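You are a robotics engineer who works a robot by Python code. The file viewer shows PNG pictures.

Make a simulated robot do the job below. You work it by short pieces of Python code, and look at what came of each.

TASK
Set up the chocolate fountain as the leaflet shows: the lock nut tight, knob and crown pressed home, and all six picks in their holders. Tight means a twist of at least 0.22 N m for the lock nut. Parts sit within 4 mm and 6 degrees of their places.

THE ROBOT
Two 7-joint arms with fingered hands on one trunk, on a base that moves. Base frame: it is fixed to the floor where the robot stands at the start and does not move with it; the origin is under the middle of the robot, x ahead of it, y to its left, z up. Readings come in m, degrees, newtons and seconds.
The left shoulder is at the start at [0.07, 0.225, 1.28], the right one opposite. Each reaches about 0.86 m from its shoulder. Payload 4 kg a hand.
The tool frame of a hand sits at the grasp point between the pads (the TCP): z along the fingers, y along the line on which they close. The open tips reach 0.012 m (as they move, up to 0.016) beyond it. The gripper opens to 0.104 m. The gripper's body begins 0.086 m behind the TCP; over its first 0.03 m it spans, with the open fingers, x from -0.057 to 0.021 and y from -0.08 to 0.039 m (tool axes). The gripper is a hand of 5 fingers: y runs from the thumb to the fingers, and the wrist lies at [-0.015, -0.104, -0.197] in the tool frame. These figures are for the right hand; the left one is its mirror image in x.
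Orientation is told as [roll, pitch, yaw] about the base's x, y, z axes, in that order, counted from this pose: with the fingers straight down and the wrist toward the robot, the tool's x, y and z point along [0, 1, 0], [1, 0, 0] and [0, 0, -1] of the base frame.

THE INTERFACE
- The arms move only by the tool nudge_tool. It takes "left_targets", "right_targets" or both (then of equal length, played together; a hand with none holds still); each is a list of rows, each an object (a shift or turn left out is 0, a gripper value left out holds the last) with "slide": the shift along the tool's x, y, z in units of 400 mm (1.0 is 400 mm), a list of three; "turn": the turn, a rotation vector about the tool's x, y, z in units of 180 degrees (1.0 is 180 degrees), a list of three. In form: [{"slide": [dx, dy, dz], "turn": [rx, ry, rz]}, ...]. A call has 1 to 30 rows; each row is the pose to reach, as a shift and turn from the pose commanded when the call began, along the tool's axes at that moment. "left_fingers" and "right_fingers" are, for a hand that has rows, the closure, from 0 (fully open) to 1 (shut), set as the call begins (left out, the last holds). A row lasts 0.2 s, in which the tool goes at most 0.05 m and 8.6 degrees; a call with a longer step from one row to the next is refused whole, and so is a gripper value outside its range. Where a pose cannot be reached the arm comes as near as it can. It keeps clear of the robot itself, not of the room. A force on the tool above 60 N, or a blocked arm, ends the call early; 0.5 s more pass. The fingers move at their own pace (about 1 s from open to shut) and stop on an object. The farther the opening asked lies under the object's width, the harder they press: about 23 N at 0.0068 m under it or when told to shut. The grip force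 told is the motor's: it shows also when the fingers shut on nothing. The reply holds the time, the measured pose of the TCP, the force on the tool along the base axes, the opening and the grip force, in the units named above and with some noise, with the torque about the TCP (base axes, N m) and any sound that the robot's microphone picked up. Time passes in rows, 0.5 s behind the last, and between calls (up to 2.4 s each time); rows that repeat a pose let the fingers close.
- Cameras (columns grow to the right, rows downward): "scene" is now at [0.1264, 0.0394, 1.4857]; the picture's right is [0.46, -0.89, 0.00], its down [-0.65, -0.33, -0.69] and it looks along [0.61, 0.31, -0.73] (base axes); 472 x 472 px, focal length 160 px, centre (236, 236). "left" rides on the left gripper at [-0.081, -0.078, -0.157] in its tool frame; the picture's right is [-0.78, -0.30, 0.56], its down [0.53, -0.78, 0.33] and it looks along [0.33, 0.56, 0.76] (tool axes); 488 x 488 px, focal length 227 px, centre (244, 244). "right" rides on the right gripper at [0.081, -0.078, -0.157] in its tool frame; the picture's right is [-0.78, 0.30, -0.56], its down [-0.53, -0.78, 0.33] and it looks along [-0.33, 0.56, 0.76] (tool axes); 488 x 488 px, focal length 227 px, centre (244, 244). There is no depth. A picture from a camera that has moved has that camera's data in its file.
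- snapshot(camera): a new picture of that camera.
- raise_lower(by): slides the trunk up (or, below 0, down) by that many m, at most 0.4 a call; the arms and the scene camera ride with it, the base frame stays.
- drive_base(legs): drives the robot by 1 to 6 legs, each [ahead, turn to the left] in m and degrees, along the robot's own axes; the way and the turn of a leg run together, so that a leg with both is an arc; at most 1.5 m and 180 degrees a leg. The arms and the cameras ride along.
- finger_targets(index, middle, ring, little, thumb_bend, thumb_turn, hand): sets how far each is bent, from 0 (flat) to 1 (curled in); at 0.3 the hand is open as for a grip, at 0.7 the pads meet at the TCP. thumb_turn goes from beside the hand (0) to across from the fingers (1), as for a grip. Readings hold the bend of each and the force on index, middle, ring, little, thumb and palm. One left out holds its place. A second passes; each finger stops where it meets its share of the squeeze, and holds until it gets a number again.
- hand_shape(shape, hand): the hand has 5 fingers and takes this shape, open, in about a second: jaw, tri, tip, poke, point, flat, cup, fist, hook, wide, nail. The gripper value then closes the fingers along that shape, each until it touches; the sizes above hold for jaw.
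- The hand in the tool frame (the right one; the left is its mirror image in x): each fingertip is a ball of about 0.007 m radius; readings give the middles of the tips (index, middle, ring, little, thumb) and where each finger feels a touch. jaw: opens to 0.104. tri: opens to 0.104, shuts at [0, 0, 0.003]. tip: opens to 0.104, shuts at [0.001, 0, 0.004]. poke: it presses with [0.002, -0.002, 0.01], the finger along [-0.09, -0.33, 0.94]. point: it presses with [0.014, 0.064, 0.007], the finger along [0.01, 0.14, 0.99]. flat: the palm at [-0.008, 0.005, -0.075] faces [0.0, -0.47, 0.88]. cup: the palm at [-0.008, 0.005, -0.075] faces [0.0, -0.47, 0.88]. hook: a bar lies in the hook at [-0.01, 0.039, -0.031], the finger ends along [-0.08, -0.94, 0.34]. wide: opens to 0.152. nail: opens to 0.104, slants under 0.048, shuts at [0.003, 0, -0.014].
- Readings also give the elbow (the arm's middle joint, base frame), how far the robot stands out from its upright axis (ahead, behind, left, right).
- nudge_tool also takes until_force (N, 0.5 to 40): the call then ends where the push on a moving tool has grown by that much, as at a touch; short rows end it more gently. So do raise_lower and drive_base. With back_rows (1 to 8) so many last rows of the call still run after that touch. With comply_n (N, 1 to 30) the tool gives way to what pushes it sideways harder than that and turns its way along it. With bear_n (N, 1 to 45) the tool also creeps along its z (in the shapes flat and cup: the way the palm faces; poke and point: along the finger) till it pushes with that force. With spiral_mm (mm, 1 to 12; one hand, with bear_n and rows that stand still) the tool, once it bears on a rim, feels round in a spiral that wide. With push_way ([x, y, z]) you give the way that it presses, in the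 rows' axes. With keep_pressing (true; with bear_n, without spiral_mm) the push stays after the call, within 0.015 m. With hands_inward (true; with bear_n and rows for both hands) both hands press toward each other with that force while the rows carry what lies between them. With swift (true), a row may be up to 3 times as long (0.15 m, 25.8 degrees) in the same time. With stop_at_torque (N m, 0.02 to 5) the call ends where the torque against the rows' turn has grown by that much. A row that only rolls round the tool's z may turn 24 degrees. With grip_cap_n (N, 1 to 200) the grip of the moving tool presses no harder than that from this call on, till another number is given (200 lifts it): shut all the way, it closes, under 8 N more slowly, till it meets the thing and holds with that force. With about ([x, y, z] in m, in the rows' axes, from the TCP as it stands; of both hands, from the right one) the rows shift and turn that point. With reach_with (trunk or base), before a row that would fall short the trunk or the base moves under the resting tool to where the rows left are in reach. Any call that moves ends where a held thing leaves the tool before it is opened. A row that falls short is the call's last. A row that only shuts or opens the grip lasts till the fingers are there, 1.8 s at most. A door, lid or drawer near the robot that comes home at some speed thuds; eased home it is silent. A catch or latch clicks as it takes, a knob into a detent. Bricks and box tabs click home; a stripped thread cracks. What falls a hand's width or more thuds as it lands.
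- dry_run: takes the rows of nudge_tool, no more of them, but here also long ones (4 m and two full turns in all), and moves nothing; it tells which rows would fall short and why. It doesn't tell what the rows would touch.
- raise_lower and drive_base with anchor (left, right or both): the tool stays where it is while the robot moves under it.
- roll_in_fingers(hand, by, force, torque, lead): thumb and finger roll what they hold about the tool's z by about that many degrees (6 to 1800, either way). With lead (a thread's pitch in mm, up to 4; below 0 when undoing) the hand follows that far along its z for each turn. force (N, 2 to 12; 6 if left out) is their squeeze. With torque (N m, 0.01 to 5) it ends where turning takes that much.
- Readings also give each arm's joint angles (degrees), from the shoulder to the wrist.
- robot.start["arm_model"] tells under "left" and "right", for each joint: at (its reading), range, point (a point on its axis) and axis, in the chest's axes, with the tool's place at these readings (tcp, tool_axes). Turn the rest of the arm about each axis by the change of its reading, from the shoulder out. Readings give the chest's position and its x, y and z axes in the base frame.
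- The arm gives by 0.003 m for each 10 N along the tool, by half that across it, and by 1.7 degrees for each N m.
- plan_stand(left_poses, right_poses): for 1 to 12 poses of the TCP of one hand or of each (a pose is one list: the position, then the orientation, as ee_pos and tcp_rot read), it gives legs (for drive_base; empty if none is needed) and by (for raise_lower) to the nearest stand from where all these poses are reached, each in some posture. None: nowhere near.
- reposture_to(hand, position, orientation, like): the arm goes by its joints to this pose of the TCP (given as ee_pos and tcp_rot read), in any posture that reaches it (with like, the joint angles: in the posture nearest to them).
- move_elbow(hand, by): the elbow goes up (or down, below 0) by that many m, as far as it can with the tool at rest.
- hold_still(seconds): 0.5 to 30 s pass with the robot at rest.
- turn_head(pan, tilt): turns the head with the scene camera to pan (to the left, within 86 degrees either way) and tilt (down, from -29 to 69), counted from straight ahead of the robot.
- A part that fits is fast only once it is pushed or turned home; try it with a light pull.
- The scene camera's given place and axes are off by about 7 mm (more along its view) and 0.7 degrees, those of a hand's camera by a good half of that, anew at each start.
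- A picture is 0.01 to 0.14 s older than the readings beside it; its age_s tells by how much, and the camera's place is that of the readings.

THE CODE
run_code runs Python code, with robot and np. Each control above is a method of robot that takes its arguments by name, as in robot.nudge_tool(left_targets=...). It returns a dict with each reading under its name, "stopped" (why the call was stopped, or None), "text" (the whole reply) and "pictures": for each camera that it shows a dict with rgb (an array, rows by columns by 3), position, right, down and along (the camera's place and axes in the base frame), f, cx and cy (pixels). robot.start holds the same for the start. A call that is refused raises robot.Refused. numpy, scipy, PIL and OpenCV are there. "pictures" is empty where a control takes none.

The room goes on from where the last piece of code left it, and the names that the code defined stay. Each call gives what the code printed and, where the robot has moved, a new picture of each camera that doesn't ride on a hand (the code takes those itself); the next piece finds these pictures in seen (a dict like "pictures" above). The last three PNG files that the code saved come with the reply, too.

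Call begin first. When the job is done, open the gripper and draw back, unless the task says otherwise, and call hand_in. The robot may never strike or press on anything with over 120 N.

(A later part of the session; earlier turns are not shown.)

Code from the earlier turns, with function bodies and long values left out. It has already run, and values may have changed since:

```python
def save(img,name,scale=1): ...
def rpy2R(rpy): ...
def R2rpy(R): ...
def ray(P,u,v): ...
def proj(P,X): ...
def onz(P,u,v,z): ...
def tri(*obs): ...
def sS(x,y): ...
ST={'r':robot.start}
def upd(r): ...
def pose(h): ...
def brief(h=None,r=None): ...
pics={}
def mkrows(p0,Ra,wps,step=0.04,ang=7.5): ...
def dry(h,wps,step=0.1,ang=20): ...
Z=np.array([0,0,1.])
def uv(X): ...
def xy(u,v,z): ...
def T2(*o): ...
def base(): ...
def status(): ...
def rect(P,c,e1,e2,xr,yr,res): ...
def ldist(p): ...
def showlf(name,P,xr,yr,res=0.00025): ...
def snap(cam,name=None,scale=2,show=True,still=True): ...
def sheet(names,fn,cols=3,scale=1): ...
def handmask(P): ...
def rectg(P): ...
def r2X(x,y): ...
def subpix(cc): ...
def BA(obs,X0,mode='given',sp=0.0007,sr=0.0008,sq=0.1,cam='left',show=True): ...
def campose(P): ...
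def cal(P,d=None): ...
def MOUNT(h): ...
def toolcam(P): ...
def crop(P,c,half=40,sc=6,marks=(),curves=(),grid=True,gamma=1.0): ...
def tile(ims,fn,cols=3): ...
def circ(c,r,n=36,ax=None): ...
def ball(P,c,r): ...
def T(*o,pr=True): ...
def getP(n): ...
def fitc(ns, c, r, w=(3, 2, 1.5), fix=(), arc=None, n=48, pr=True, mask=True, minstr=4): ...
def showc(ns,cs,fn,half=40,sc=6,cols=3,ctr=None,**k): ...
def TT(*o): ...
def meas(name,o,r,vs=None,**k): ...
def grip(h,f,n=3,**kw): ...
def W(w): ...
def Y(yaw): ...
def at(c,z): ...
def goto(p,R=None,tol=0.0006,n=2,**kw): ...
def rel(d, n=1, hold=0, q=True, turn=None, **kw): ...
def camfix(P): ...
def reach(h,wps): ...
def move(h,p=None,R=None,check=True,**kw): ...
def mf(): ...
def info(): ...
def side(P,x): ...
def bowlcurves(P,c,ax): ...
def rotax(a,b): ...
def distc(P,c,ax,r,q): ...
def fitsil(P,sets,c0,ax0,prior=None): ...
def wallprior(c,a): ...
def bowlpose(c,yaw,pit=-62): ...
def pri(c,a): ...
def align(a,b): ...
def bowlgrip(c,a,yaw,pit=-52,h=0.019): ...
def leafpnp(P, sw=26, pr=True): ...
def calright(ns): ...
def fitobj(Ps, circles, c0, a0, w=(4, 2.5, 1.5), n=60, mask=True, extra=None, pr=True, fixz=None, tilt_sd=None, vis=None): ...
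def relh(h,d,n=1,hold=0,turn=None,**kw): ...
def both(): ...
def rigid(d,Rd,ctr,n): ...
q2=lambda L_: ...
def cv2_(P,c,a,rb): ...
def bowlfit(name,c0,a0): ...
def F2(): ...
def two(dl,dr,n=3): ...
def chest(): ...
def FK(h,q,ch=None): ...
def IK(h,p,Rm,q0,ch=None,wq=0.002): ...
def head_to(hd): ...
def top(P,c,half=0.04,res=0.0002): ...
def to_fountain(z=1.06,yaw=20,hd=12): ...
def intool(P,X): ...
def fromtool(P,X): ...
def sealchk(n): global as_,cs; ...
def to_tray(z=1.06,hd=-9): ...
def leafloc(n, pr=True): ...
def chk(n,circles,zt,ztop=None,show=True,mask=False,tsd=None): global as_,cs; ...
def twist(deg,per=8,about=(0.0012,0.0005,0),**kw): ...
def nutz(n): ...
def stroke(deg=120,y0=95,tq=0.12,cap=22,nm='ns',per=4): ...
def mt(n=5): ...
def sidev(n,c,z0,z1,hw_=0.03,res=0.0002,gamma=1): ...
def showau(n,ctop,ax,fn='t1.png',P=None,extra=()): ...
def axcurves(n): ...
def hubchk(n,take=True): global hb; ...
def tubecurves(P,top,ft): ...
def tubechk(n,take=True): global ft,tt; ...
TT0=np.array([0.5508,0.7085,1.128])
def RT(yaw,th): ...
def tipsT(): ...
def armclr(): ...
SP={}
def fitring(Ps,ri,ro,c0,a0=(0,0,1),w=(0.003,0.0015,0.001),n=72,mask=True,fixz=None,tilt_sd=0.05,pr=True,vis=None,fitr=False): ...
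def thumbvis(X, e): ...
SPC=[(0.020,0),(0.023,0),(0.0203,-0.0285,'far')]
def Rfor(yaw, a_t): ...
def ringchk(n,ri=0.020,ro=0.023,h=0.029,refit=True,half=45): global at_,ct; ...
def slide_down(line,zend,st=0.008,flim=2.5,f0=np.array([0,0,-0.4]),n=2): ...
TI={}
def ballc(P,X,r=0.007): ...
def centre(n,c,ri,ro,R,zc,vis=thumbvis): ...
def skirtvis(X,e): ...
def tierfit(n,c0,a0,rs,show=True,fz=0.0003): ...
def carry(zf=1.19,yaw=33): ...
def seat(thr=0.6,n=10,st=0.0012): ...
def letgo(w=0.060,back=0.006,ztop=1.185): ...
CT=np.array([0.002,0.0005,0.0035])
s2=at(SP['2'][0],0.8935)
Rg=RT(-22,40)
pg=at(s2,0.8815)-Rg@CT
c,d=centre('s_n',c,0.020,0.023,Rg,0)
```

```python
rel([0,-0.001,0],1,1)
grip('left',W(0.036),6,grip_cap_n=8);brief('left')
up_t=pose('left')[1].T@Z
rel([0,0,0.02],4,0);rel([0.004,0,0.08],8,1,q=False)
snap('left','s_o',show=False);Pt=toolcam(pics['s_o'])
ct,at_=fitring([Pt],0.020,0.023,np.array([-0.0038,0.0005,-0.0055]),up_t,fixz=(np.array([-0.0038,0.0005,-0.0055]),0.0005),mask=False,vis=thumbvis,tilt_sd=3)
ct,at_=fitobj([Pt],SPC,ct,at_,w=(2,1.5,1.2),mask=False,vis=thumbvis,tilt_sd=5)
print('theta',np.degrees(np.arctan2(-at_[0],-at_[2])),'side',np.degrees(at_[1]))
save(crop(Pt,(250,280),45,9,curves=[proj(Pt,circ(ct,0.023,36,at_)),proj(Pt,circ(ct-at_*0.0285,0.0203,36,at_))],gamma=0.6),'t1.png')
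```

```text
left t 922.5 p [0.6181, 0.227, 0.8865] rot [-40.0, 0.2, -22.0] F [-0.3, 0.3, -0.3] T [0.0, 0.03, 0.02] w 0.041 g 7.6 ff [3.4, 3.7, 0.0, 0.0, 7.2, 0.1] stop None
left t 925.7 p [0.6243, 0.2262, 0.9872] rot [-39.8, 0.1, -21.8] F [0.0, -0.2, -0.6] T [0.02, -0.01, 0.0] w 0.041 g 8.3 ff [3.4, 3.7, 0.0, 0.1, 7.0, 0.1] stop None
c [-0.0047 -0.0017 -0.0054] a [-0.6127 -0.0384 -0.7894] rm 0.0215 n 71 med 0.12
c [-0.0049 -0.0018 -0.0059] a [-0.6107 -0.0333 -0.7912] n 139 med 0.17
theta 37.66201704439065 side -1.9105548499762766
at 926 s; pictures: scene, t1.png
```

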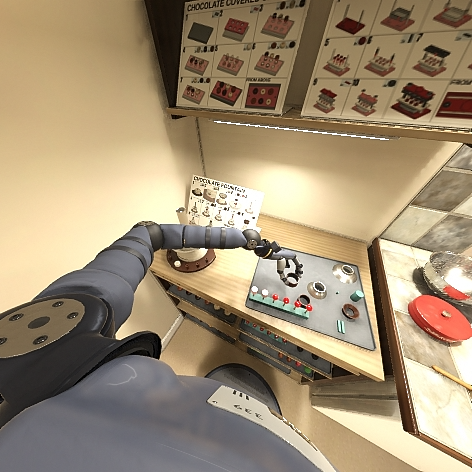

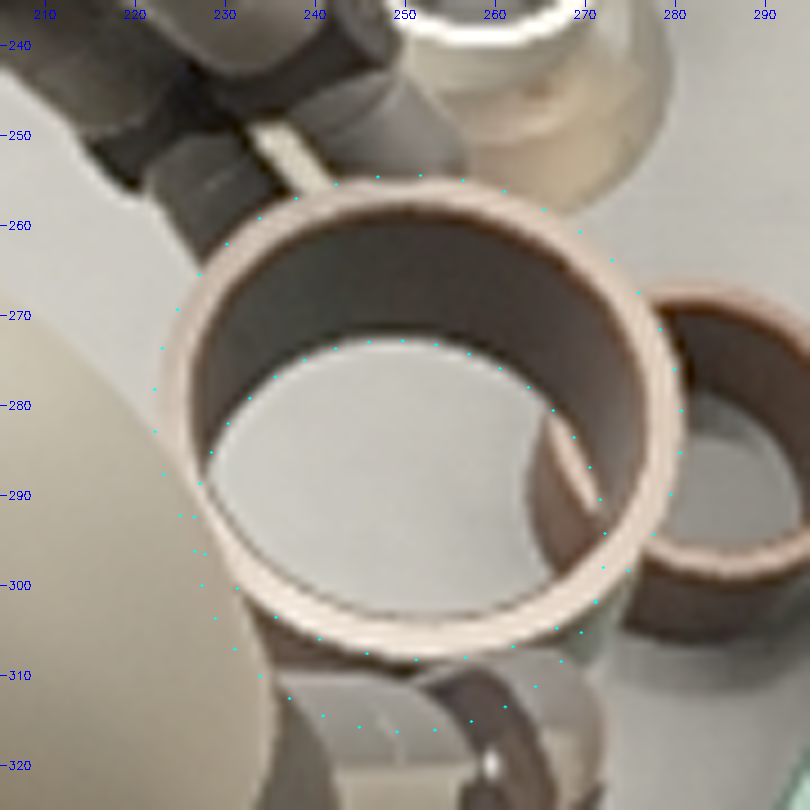

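```python
at_=at_+[0,0.012,0];at_/=np.linalg.norm(at_)
move('left',xy(0.70,0.20,1.19),RT(5,40),q=True,step=0.025);print(armclr())
Rf=Rfor(28,at_)
goto(at(TT0,1.128+0.029+0.02)-Rf@ct,Rf,step=0.025);status()
def approach(n,ri,ro,h,zs=(1.140,1.133,1.130)):
    ims=[]
    Xt,Xb,im=ringchk(n,ri,ro,h)
    for z in zs:
        rel(np.r_[(TT0-Xb)[:2]*0.7,z-Xb[2]],3,1)
        Xt,Xb,im=ringchk(n,ri,ro,h);ims.append(im)
    tile(ims[-2:],'t1.png',2);return Xb
Xb=approach('s_p',0.020,0.023,0.029)
```

```text
0.23997306814509564
base uv [0.1695 0.1168] head 11.8 chest z 1.3099 stop None
  left uv [0.6803 0.5845 1.1687] rot [-37.5, 1.2, 28.3] elbow [0.2372 0.6708 1.3172] q [72.4, 93.6, -71.9, 95.5, 113.9, -45.0, 22.5]
  right uv [ 0.4456 -0.3354  1.2391] rot [-0.5, -0.3, -0.9] elbow [ 0.0324 -0.3484  1.4026] q [68.9, 136.6, -51.3, 137.2, 103.7, -59.5, 22.9]
top in tool [-0.0041 -0.0015 -0.0064] top-tube [-1.1  0.2 48.6] bottom-tube [-1.2  0.2 19.6] zbot 1.1476
top in tool [-0.0041 -0.0012 -0.0064] top-tube [ 0.8  0.9 40.4] bottom-tube [ 0.7  0.9 11.4] zbot 1.1394
top in tool [-0.0044 -0.0011 -0.0062] top-tube [-0.3 -2.3 34.3] bottom-tube [-0.3 -2.3  5.3] zbot 1.1333
top in tool [-0.0045 -0.0014 -0.006 ] top-tube [-0.   0.1 30.3] bottom-tube [-0.1  0.1  1.3] zbot 1.1293
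at 940 s; pictures: scene, t1.png
```

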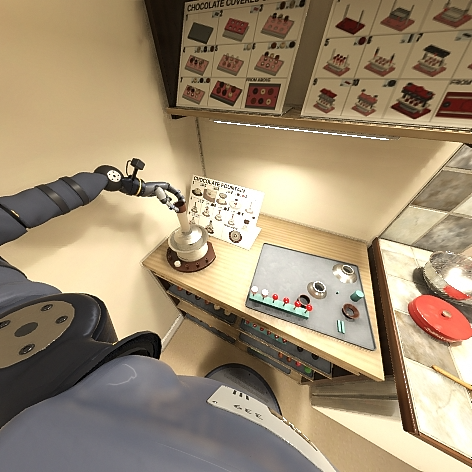

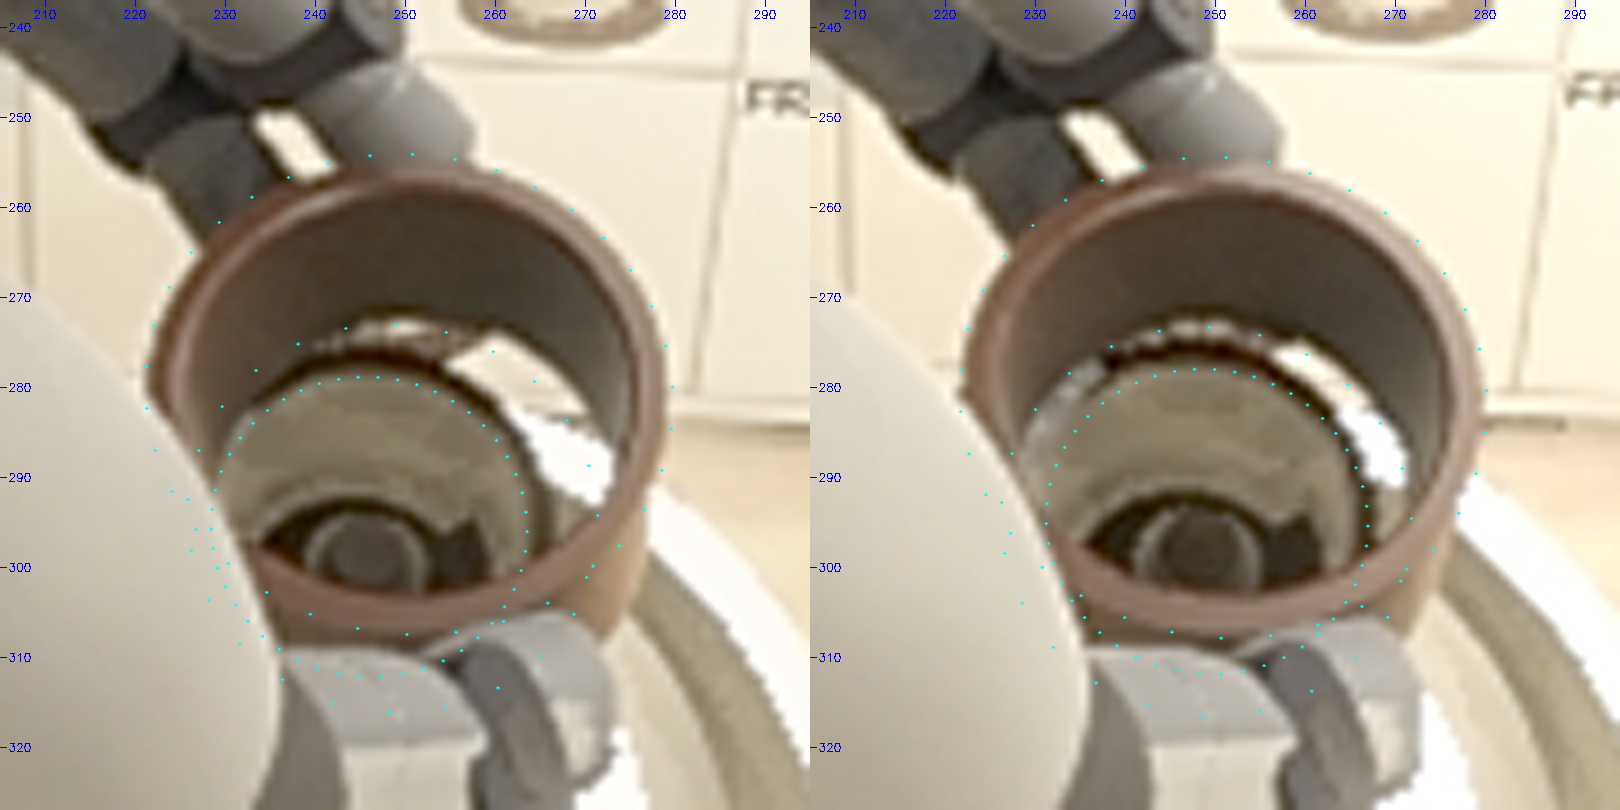

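```python
def feed(n=5,st=0.0025):
    f0=mf();print(f0)
    for i in range(n):
        rel([0,0,-st],1,2);f=np.array(ST['r']['left_mean force']);print(pose('left')[0],f,ST['r']['left_width'])
        if f[2]-f0[2]>1.8: return False
    return True
p0=pose('left')[0];line=p0[:2]+[0,0.0004];dzb=p0[2]-Xb[2]
if feed():
    if slide_down(line,1.0194+dzb+0.005,st=0.008): seat()
Xt,Xb,im=ringchk('s_p',refit=False);save(pics['s_p']['rgb'],'t1.png',2)
```

```text
[ 0.39 -0.15  2.29]
[0.5511 0.7094 1.1487] [-0.15  0.33  0.04] 0.0387
[0.5506 0.7095 1.1456] [-0.08  0.63 -0.32] 0.0387
[0.5524 0.7087 1.1434] [-0.48  0.4  -0.12] 0.0387
[0.5523 0.7096 1.1422] [-0.46  0.52 -0.05] 0.0387
[0.5514 0.7102 1.1384] [-0.06  0.25 -0.35] 0.0388
[0.5514 0.711  1.1306] [-0.51 -0.03 -0.25] [3.8, 3.5, 0.0, 0.1, 6.8, 0.0] 
[0.5508 0.7101 1.122 ] [-0.02  0.35  0.32] [3.6, 3.8, 0.1, 0.1, 6.6, 0.1] 
[0.5508 0.7096 1.1154] [ 0.31  0.53 -0.04] [3.2, 4.0, 0.0, 0.0, 6.5, 0.0] 
[0.5512 0.7104 1.1053] [ 0.42 -0.7   0.36] [3.1, 3.9, 0.0, 0.0, 6.5, 0.1] 
[0.5503 0.7106 1.0975] [ 0.16 -0.33  0.34] [3.2, 3.7, 0.0, 0.1, 6.3, 0.1] 
[0.5497 0.7095 1.0907] [ 0.24 -0.36  0.34] [3.7, 3.8, 0.1, 0.0, 6.8, 0.1] 
[0.5504 0.7117 1.0825] [ 0.45 -0.32  0.4 ] [3.3, 3.8, 0.0, 0.0, 6.6, 0.0] 
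[0.5475 0.7108 1.0744] [ 0.35 -0.31  0.47] [3.4, 3.9, 0.0, 0.0, 6.6, 0.1] 
[0.5503 0.7104 1.0659] [ 0.51 -0.56 -0.05] [3.2, 3.9, 0.1, 0.1, 6.5, 0.2] 
[0.5502 0.7111 1.0604] [ 0.48 -0.66  0.11] [3.3, 3.8, 0.0, 0.0, 6.4, 0.0] 
[0.5496 0.7121 1.051 ] [ 0.03 -0.92  0.13] [3.3, 3.8, 0.1, 0.0, 6.5, 0.0] 
[0.5506 0.7111 1.0454] [ 0.3  -0.84  0.05] [3.2, 3.8, 0.1, 0.0, 6.6, 0.0] 
[0.5513 0.7104 1.0447] [ 0.03 -0.79 -0.45]
[0.5512 0.71   1.0429] [-0.11 -0.75 -0.02]
[0.5506 0.71   1.0414] [ 0.68 -0.55  1.22]
top in tool [-0.0045 -0.0014 -0.006 ] top-tube [ -1.6   0.8 -79.2] bottom-tube [  -1.6    0.9 -108.2] zbot 1.0198
at 959 s; pictures: scene, t1.png
```

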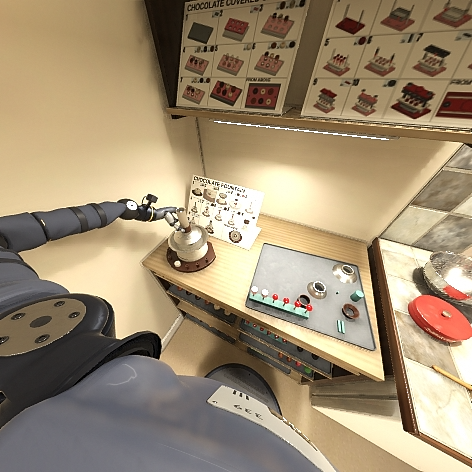

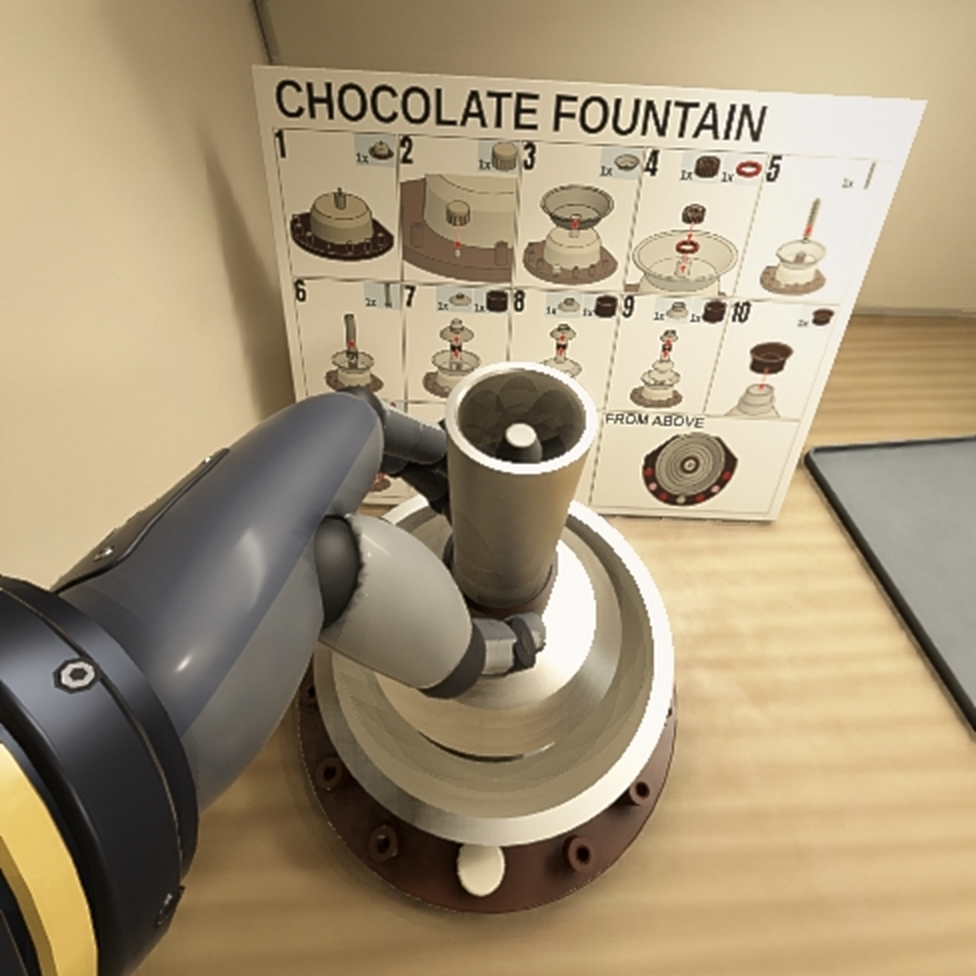

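```python
letgo(0.064,0.003)
def to_tray2():
    move('left',xy(0.70,0.28,1.19),RT(10,40),q=True,step=0.03)
    move('left',xy(0.72,0.18,1.08),RT(5,40),q=True,step=0.03);print(armclr())
    head_to(-5)
to_tray2()
upd(robot.hand_shape(shape='tip',hand='left'));grip('left',W(0.060),3)
CT=np.array([0.0,0.0,0.0035])
Rg=RT(18,46);pg=at(TI['M'],0.8893)-Rg@CT
move('left',pg+[-0.02,0.02,0.08],Rg,q=True,step=0.03)
goto(pg+[0,0,0.03],Rg);status();print(armclr())
snap('left','M_a')
```

```text
left t 960.9 p [0.5498, 0.7105, 1.0397] rot [-37.6, 1.5, 28.3] F [-0.3, -0.3, 0.2] T [0.01, -0.04, -0.01] w 0.0516 g 0.1 ff [0.1, 0.0, 0.0, 0.1, 0.0, 0.1] stop None
left t 962.8 p [0.5493, 0.7111, 1.0471] rot [-37.6, 1.4, 28.3] F [-0.2, 0.2, 0.0] T [0.01, 0.04, -0.04] w 0.0633 g 0.1 ff [0.0, 0.0, 0.0, 0.0, 0.0, 0.0] stop None
left t 965.5 p [0.547, 0.7115, 1.1867] rot [-37.6, 1.4, 28.3] F [0.1, 0.6, -0.2] T [-0.02, 0.0, -0.04] w 0.0632 g 0.0 ff [0.1, 0.0, 0.0, 0.0, 0.0, 0.1] stop None
0.19982422433560734
base uv [0.1704 0.1137] head -4.8 chest z 1.3056 stop None
  left uv [ 0.8685 -0.1296  0.9222] rot [-46.4, -0.1, 17.9] elbow [0.5664 0.2526 1.1183] q [54.1, 5.4, -67.4, 48.2, 17.8, -27.7, 101.1]
  right uv [ 0.3083 -0.3956  1.2386] rot [-0.5, -0.1, -17.3] elbow [-0.091  -0.2941  1.3989] q [68.9, 136.6, -50.8, 136.9, 104.2, -59.9, 22.7]
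0.35561784157664117
at 978 s; pictures: scene, M_a.png
```

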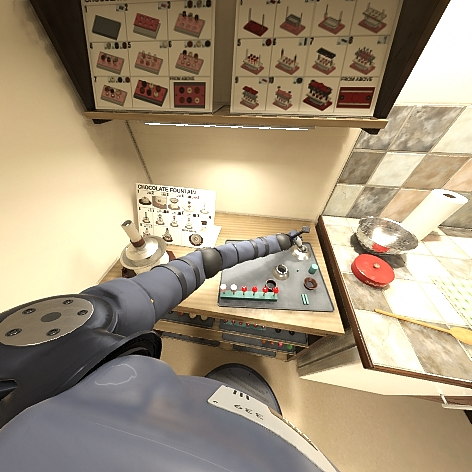

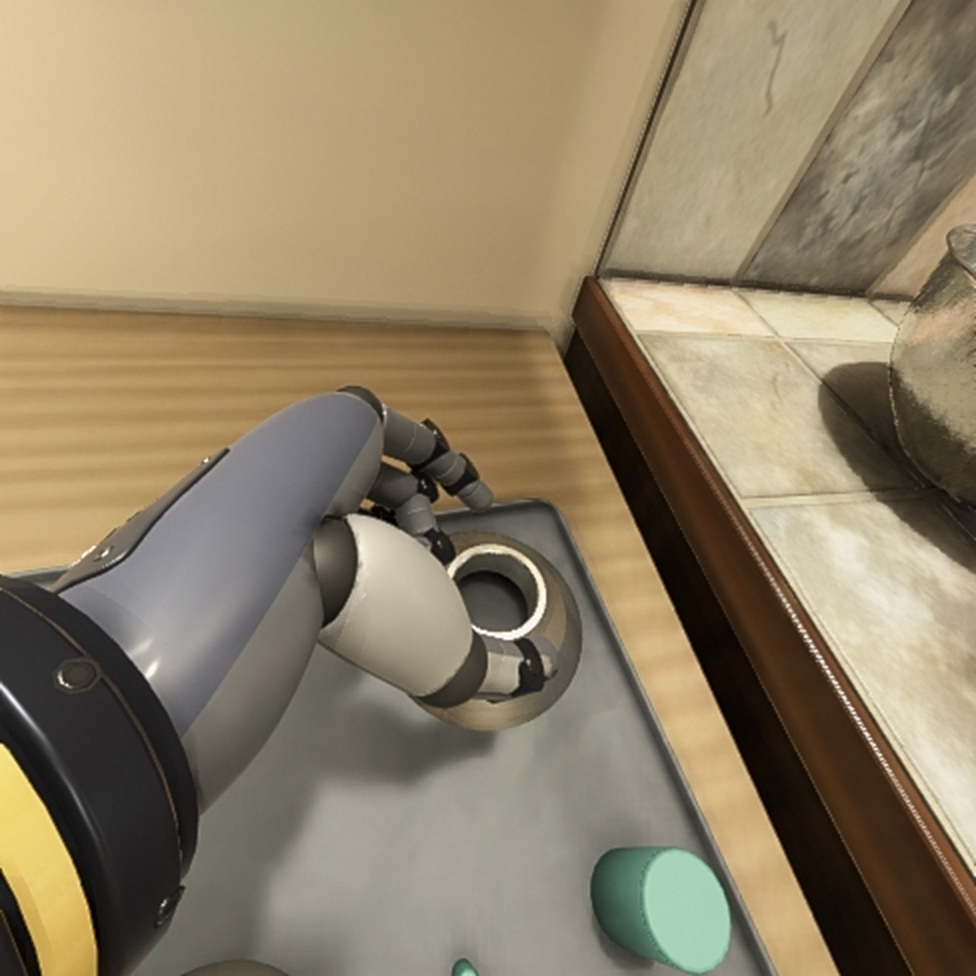

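```python
def tier_down(n,c,Rg,depth=0.0062):
    c,d=centre(n,c,0.020,0.0235,Rg,0)
    move('left',pose('left')[0]+[d[0],d[1],d[2]+0.008],Rg,step=0.005,until_force=2.5)
    c,d=centre(n,c,0.020,0.0235,Rg,0)
    rel([d[0],d[1],d[2]-0.001],3,1)
    c,d=centre(n,c,0.020,0.0235,Rg,0)
    rel([d[0]*0.8,d[1]*0.8,d[2]-depth],2,1,q=False)
    c,d=centre(n,c,0.020,0.0235,Rg,0)
    for i in range(3):
        eh=Rg[:,0].copy();eh[2]=0;eh/=np.linalg.norm(eh)
        if abs(d@eh)<0.0006 and np.linalg.norm(d[:2])<0.0012 and abs(d[2]-depth)<0.0009: break
        rel([d[0]*0.6,d[1]*0.6,(d[2]-depth)*0.7],1,1);c,d=centre(n,c,0.020,0.0235,Rg,0)
    save(crop(toolcam(pics[n]),(250,285),60,8,gamma=0.8),'t1.png');return c
c=tier_down('M_b',at(TI['M'],0.8953),Rg);brief('left')
```

```text
miss [  0.7  -0.7 -23.5] pinch z 0.9188
left t 980.1 p [0.8781, 0.0451, 0.9046] rot [-45.9, 0.0, 17.8] F [-0.4, -0.4, -0.3] T [-0.04, -0.01, -0.01] w 0.0616 g 0.0 ff [0.1, 0.0, 0.0, 0.0, 0.0, 0.0] stop None
miss [-0.6  0.6 -7.1] pinch z 0.9021
miss [-0.1 -0.1  0.4] pinch z 0.8947
left t 982.7 p [0.8773, 0.0453, 0.8931] rot [-45.8, 0.0, 18.0] F [0.6, 0.1, -0.4] T [-0.02, 0.0, 0.01] w 0.0616 g 0.1 ff [0.0, 0.0, 0.1, 0.0, 0.0, 0.0] stop None
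miss [0.  0.  5.2] pinch z 0.8903
miss [ 0.1 -0.7  7. ] pinch z 0.8886
miss [ 0.1 -0.2  6.3] pinch z 0.8895
left t 985.6 p [0.8773, 0.045, 0.8925] rot [-45.8, 0.0, 17.9] F [-0.6, 0.5, 0.0] T [-0.01, -0.02, -0.01] w 0.0616 g 0.0 ff [0.0, 0.0, 0.0, 0.1, 0.0, 0.0] stop None
at 986 s; pictures: scene, t1.png
```

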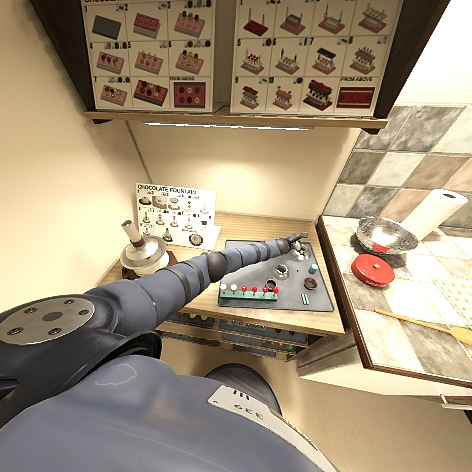

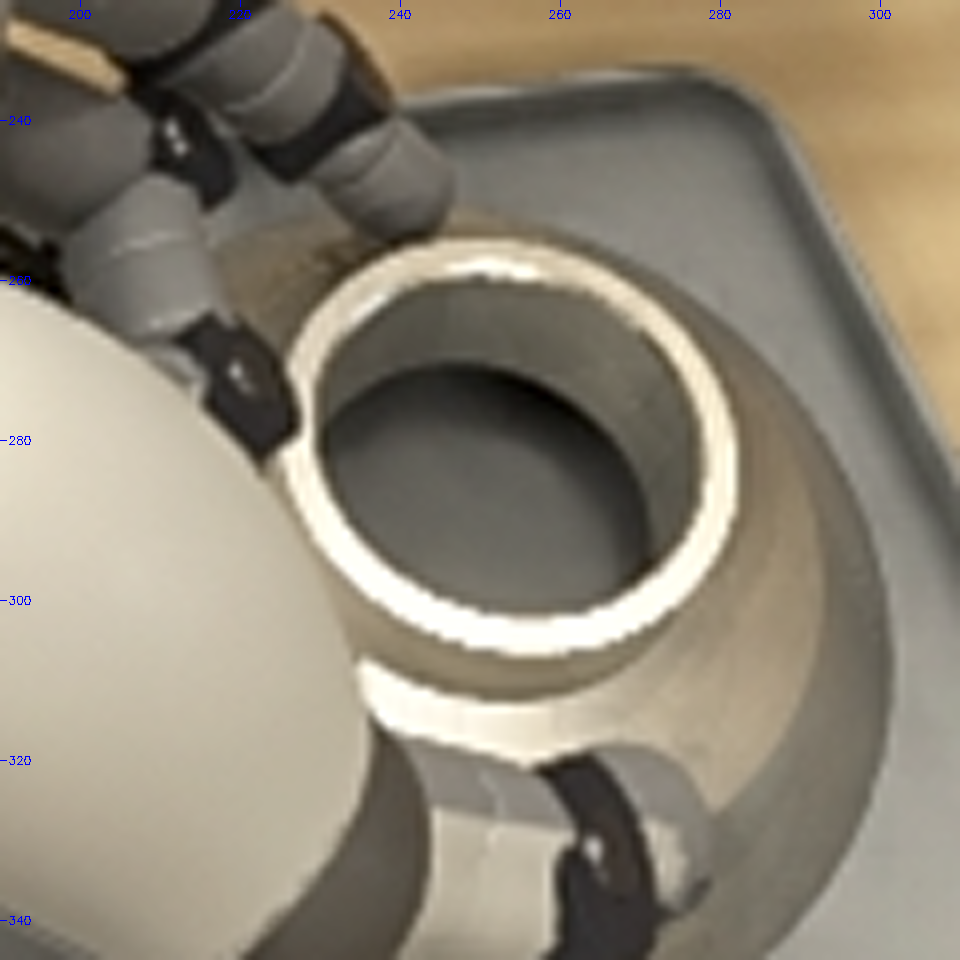

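```python
grip('left',W(0.036),6,grip_cap_n=10);brief('left')
snap('left','M_f',show=False)
up_t=pics['M_f']['tR'].T@Z;c0=intool('M_f',c)
cr,rM=fitc(['L_a','L_b','L_c','L_d'],at(TI['M'],0.864),0.051,w=(4,2,1.5))
c1,b1,a1,im0=tierfit('M_f',c0,up_t,rM)
rel([0,0,0.006],3,1);rel([0,0,0.025],4,1,q=False)
snap('left','M_g',show=False)
c2,b2,a2,im1=tierfit('M_g',c0,up_t,rM);print(up_t)
tile([im0,im1],'t1.png',2)
```

```text
left t 987.6 p [0.8773, 0.0449, 0.8924] rot [-45.8, 0.0, 17.9] F [0.4, 0.7, 0.6] T [0.0, -0.04, 0.02] w 0.04 g 10.3 ff [9.9, 0.1, 0.0, 0.0, 9.1, 0.0] stop None
c [0.8792 0.0421 0.8618] uv [ 0.8699 -0.134 ] r 0.0521 n 173 med 0.26
c [0.0274 0.0007 0.0407] a [-0.609  -0.0503 -0.7916] n 32 med 0.14
top [-0.0044 -0.0023 -0.0006] a ring [-0.7111  0.0136 -0.703 ] rim [0.0274 0.0007 0.0407] a rim [-0.609  -0.0503 -0.7916] a line [-0.6084 -0.0585 -0.7915] 0.05216188876464237
left t 990.1 p [0.876, 0.0461, 0.9223] rot [-45.8, 0.0, 18.1] F [-0.9, -1.2, -1.1] T [0.0, -0.01, -0.02] w 0.0396 g 10.0 ff [9.2, 0.0, 0.1, 0.1, 8.9, 0.0] stop None
c [ 0.0258 -0.0003  0.0352] a [-0.6358  0.0035 -0.7718] n 30 med 0.16
top [-0.0044 -0.0022 -0.0005] a ring [-0.7116  0.0178 -0.7024] rim [ 0.0258 -0.0003  0.0352] a rim [-0.6358  0.0035 -0.7718] a line [-0.6462 -0.04   -0.7621] 0.04676585780615865
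[-0.7169  0.0017 -0.6972]
at 991 s; pictures: scene, t1.png
```

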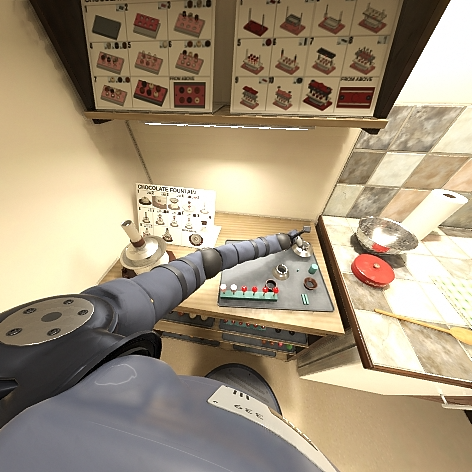

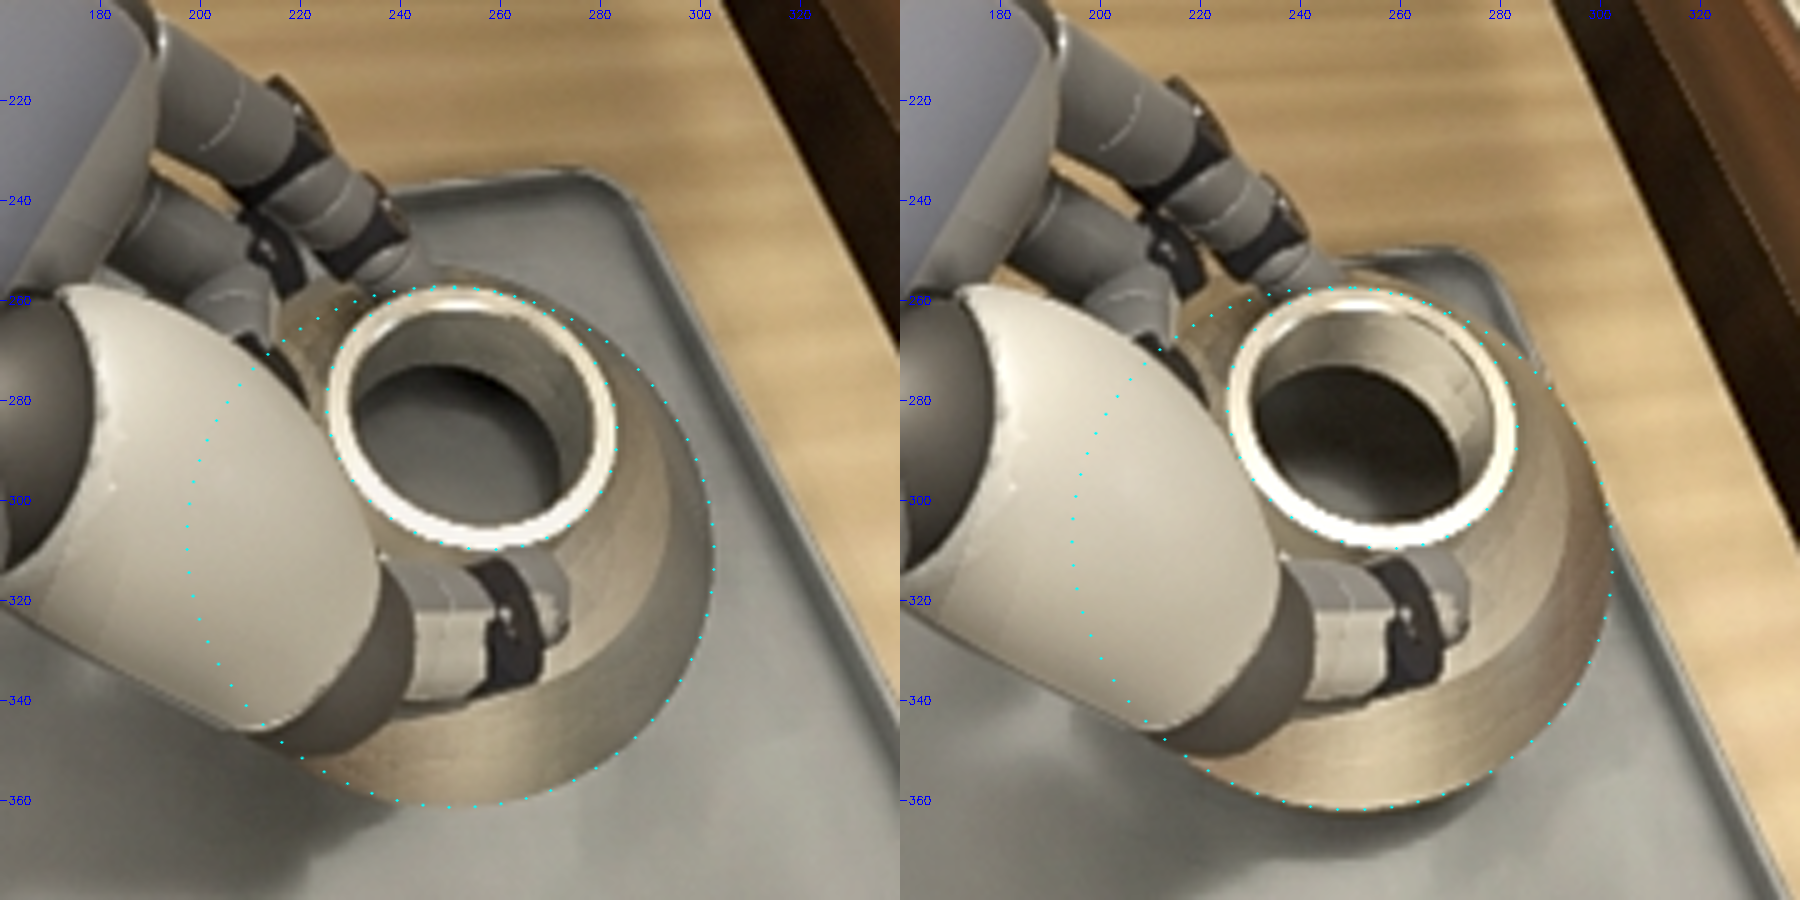

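```python
ct=c2.copy();at_=up_t.copy()
rel([-0.02,0.01,0.05],6,0)
carry(1.19,33)
snap('left','M_h',show=False)
Xb=approach('M_i',0.020,0.0236,0.020,zs=(1.142,1.134,1.1305));print(mf(),ST['r']['left_width'])
save(pics['M_h']['rgb'],'t2.png',2)
```

```text
0.20692900001403655
base uv [0.1691 0.1185] head 11.8 chest z 1.3054 stop None
  left uv [0.6844 0.5875 1.1888] rot [-46.0, 0.3, 33.3] elbow [0.222  0.6709 1.3291] q [52.7, 97.0, -55.2, 96.7, 124.3, -37.1, 22.6]
  right uv [ 0.4478 -0.3345  1.2376] rot [-0.4, -0.1, -0.7] elbow [ 0.034  -0.3487  1.4007] q [68.9, 136.6, -50.5, 136.8, 104.5, -60.1, 22.6]
top in tool [-0.0049 -0.0021  0.    ] top-tube [ 3.9 -2.4 63.1] bottom-tube [ 3.9 -2.5 43.1] zbot 1.1711
top in tool [-0.0047 -0.0024 -0.0002] top-tube [ 0.5  0.5 34.1] bottom-tube [ 0.5  0.4 14.1] zbot 1.1421
top in tool [-0.0049 -0.0022  0.0001] top-tube [ 0.4  0.3 26.3] bottom-tube [0.4 0.2 6.3] zbot 1.1343
top in tool [-0.0049 -0.0022  0.0001] top-tube [-1.4  0.5 21.9] bottom-tube [-1.5  0.4  1.9] zbot 1.1299
[-0.06 -0.16 -0.73] 0.0395
at 1011 s; pictures: scene, t1.png, t2.png
```

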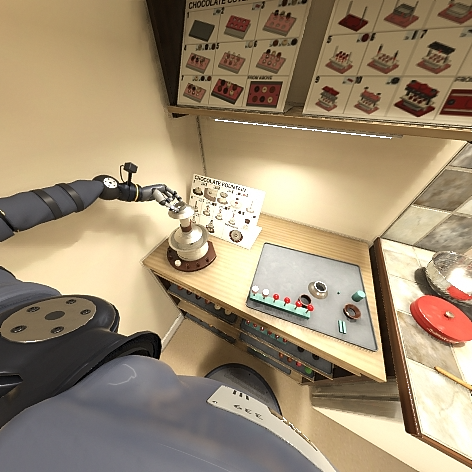

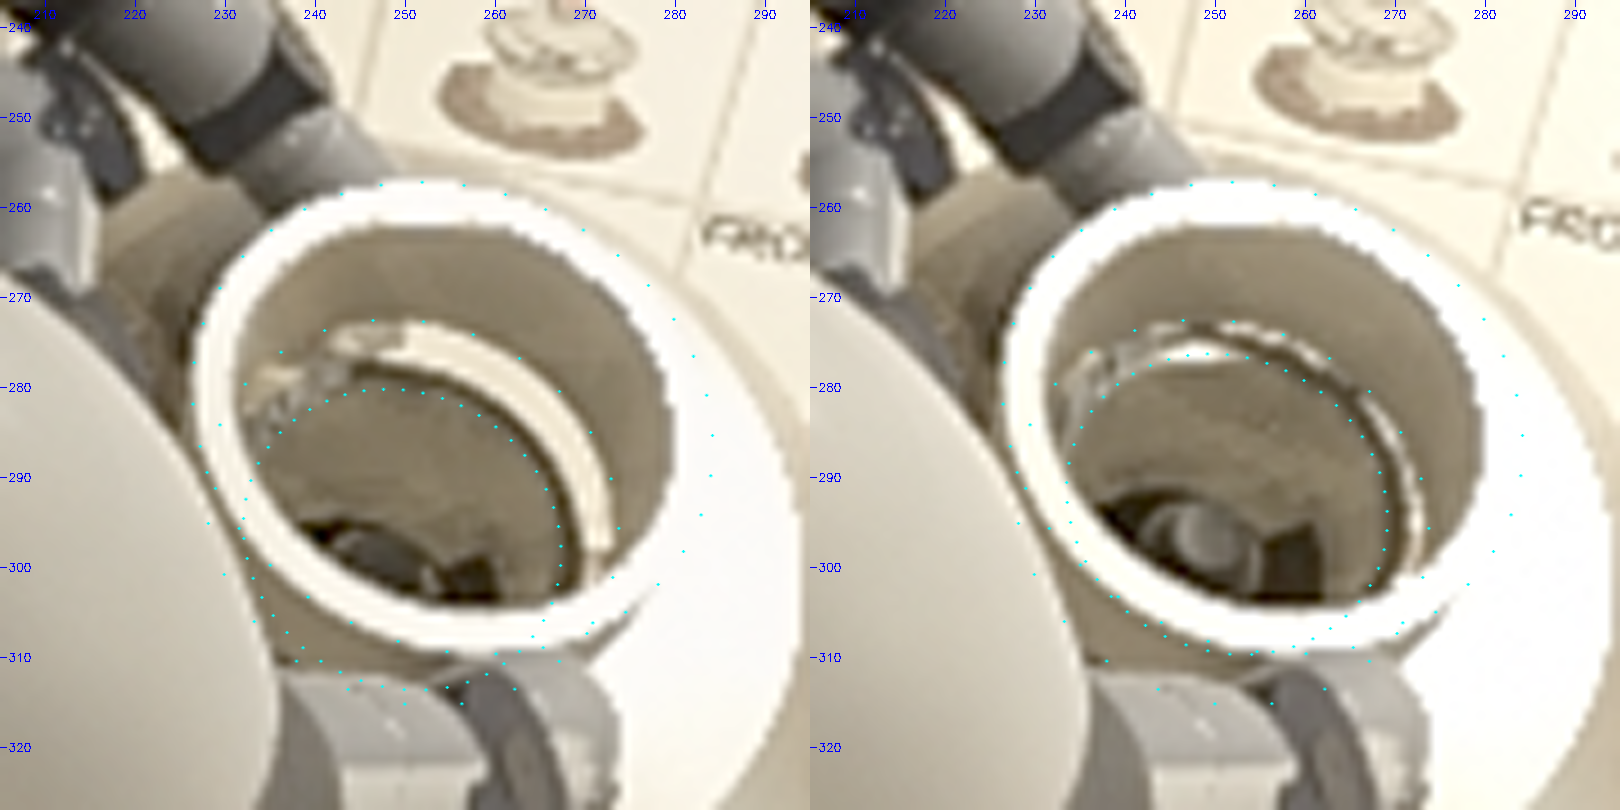

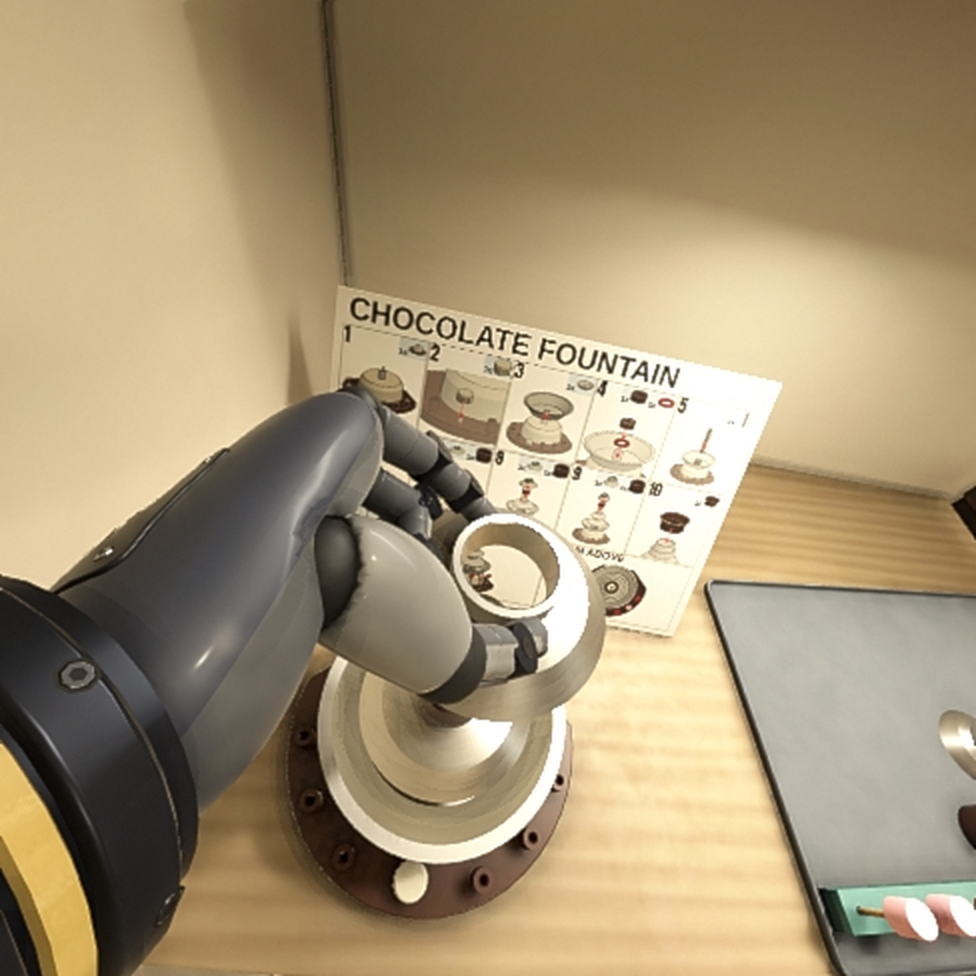

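```python
p0=pose('left')[0];line=p0[:2]+(TT0-Xb)[:2]*0.7;dzb=p0[2]-Xb[2]
rel([0.0008,-0.0002,-0.001],1,1)
if feed():
    if slide_down(line,1.0488+dzb+0.005,st=0.008,f0=np.array([0,0,-0.7])): seat()
Xt,Xb,im=ringchk('M_i',0.020,0.0236,0.020,refit=False);save(pics['M_i']['rgb'],'t1.png',2)
```

```text
[-0.2   0.26 -1.12]
[0.5511 0.7143 1.1422] [ 0.08 -0.43 -0.28] 0.0395
[0.5508 0.7131 1.1406] [-0.56 -0.22 -0.6 ] 0.0395
[0.5507 0.7131 1.138 ] [ 0.11 -0.14 -0.95] 0.0395
[0.5517 0.7136 1.1351] [ 0.06 -0.13 -0.75] 0.0395
[0.5524 0.7128 1.1319] [-0.1   0.05 -0.61] 0.0395
[0.5502 0.7145 1.1236] [-0.13  0.51 -0.68] [8.8, 0.0, 0.0, 0.0, 8.8, 0.0] 
[0.5504 0.713  1.1165] [ 0.04  0.16 -0.94] [8.7, 0.0, 0.0, 0.1, 8.8, 0.0] 
[0.5487 0.7146 1.1108] [ 0.79 -0.2  -0.67] [9.2, 0.0, 0.0, 0.0, 8.5, 0.0] 
[0.5505 0.7137 1.1005] [-0.08  0.03 -0.96] [9.0, 0.0, 0.0, 0.0, 8.6, 0.1] 
[0.5481 0.7106 1.0929] [ 0.42  0.61 -0.59] [9.1, 0.1, 0.0, 0.1, 8.5, 0.1] 
[0.5497 0.7127 1.0864] [ 0.3   0.29 -0.94] [9.1, 0.1, 0.1, 0.0, 8.9, 0.0] 
[0.5491 0.7139 1.0762] [ 0.26  0.46 -0.44] [8.8, 0.1, 0.0, 0.0, 8.8, 0.0] 
[0.5509 0.7127 1.0722] [ 0.02 -0.22 -0.83] [8.9, 0.1, 0.1, 0.1, 8.8, 0.0] 
[0.5501 0.7126 1.071 ] [-0.05  0.27 -0.61]
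[0.5482 0.7129 1.0702] [-0.31  0.03 -0.53]
[0.5494 0.7133 1.0683] [-0.19  0.05 -0.93]
[0.5508 0.712  1.0668] [-0.06  0.02 -0.83]
[0.5512 0.7133 1.0669] [ 0.26  0.21 -0.8 ]
[0.5513 0.7134 1.0665] [ 0.1  -0.04 -0.75]
[0.5494 0.7122 1.0638] [ 0.22 -0.15 -0.73]
[0.5496 0.7125 1.0635] [-0.19  0.04  0.08]
[0.5496 0.7126 1.0631] [0.03 0.   3.26]
top in tool [-0.0049 -0.0022  0.0001] top-tube [ -0.5  -0.  -61.6] bottom-tube [ -0.5  -0.2 -81.6] zbot 1.0464
at 1034 s; pictures: scene, t1.png
```

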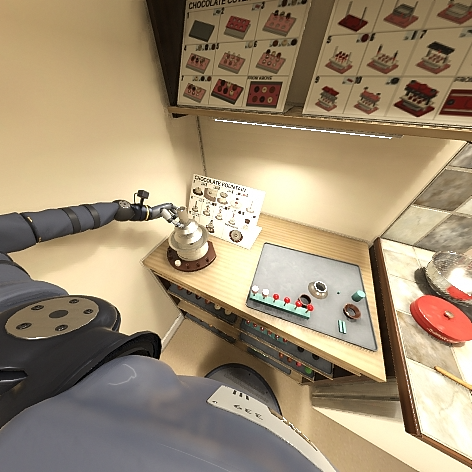

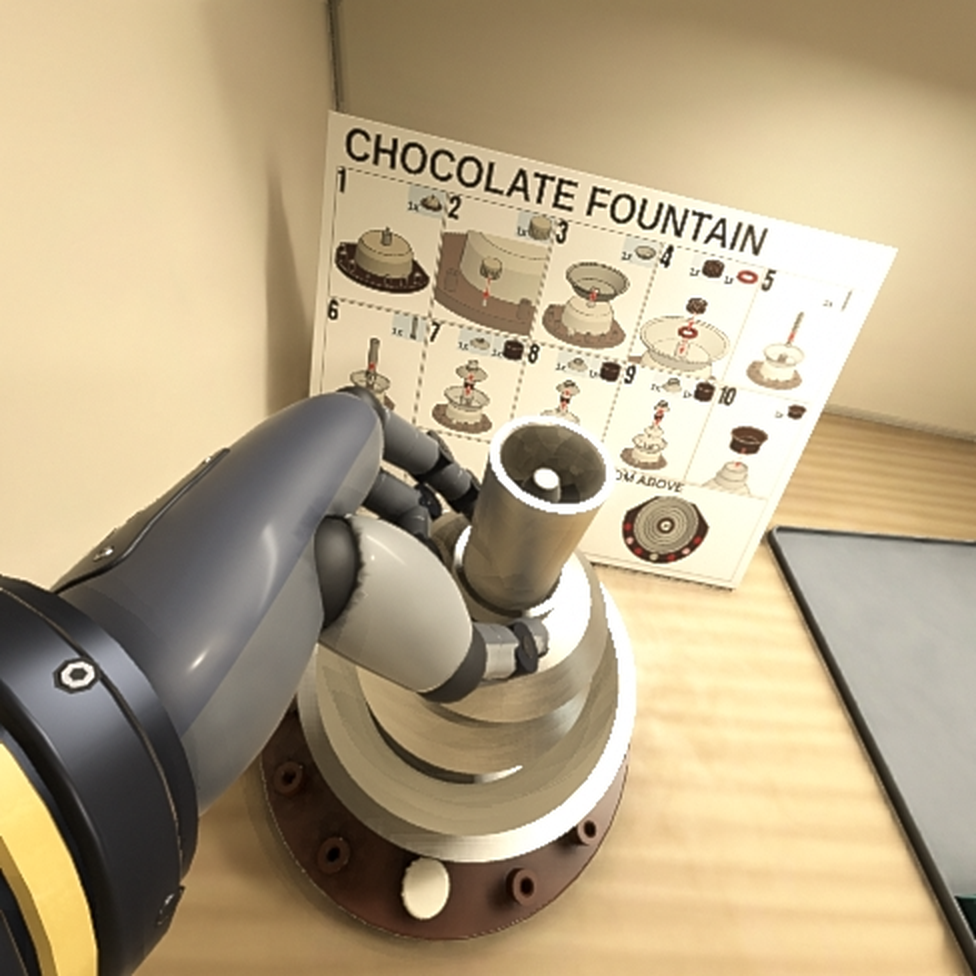

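```python
letgo(0.060,0.006)
to_tray2()
upd(robot.hand_shape(shape='tri',hand='left'));grip('left',W(0.057),3)
s3=at(SP['3'][0],0.8935)
for yaw in (-45,-60,-75):
    for th in (15,25):
        print(yaw,th,reach('left',[(at(s3,1.0),RT(yaw,th)),(at(s3,0.885),RT(yaw,th))]))
        q,e=IK('left',at(s3,0.885),RT(yaw,th),ST['r']['left_joint angles']);print('   ',q.round(),round(e,2),uv(FK('left',q)[2][3]))
save(np.hstack([top('s_b',at(s3,0.885),0.1,0.0003),top('s_c',at(s3,0.885),0.1,0.0003)]),'t1.png')
```

```text
left t 1035.3 p [0.5512, 0.7128, 1.062] rot [-46.0, 0.3, 33.3] F [-0.3, -0.2, 0.0] T [0.05, -0.01, 0.01] w 0.0532 g 0.1 ff [0.0, 0.0, 0.0, 0.0, 0.1, 0.0] stop None
left t 1037.2 p [0.5467, 0.717, 1.0697] rot [-46.0, 0.3, 33.3] F [0.7, -0.1, -0.5] T [-0.01, 0.01, 0.0] w 0.0584 g 0.0 ff [0.0, 0.0, 0.0, 0.0, 0.0, 0.0] stop None
left t 1039.4 p [0.5447, 0.7166, 1.1858] rot [-45.9, 0.3, 33.3] F [0.0, -0.2, 0.9] T [0.01, 0.01, 0.0] w 0.0584 g 0.1 ff [0.0, 0.1, 0.1, 0.1, 0.0, 0.0] stop None
0.20149677722856169
-45 15 (True, 'every row is in reach')
    [ 53.  39. -83.  99.  57. -39.  27.] 0.0 [0.5604 0.4368 1.1453]
-45 25 (True, 'every row is in reach')
    [ 47.  39. -74.  93.  76. -38.  10.] 0.0 [0.5455 0.4404 1.1256]
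-60 15 (True, 'every row is in reach')
    [ 50.  37. -75.  92.  77. -45.  -5.] 0.0 [0.5572 0.4242 1.1313]
-60 25 (True, 'every row is in reach')
    [ 44.  33. -64.  84.  87. -53. -16.] 0.0 [0.5423 0.4132 1.1049]
-75 15 (True, 'every row is in reach')
    [ 48.  32. -68.  84.  86. -57. -29.] 0.0 [0.5548 0.3998 1.1144]
-75 25 (True, 'every row is in reach')
    [ 45.  27. -60.  74.  92. -66. -34.] 0.0 [0.5494 0.3776 1.0989]
at 1049 s; pictures: scene, t1.png
```

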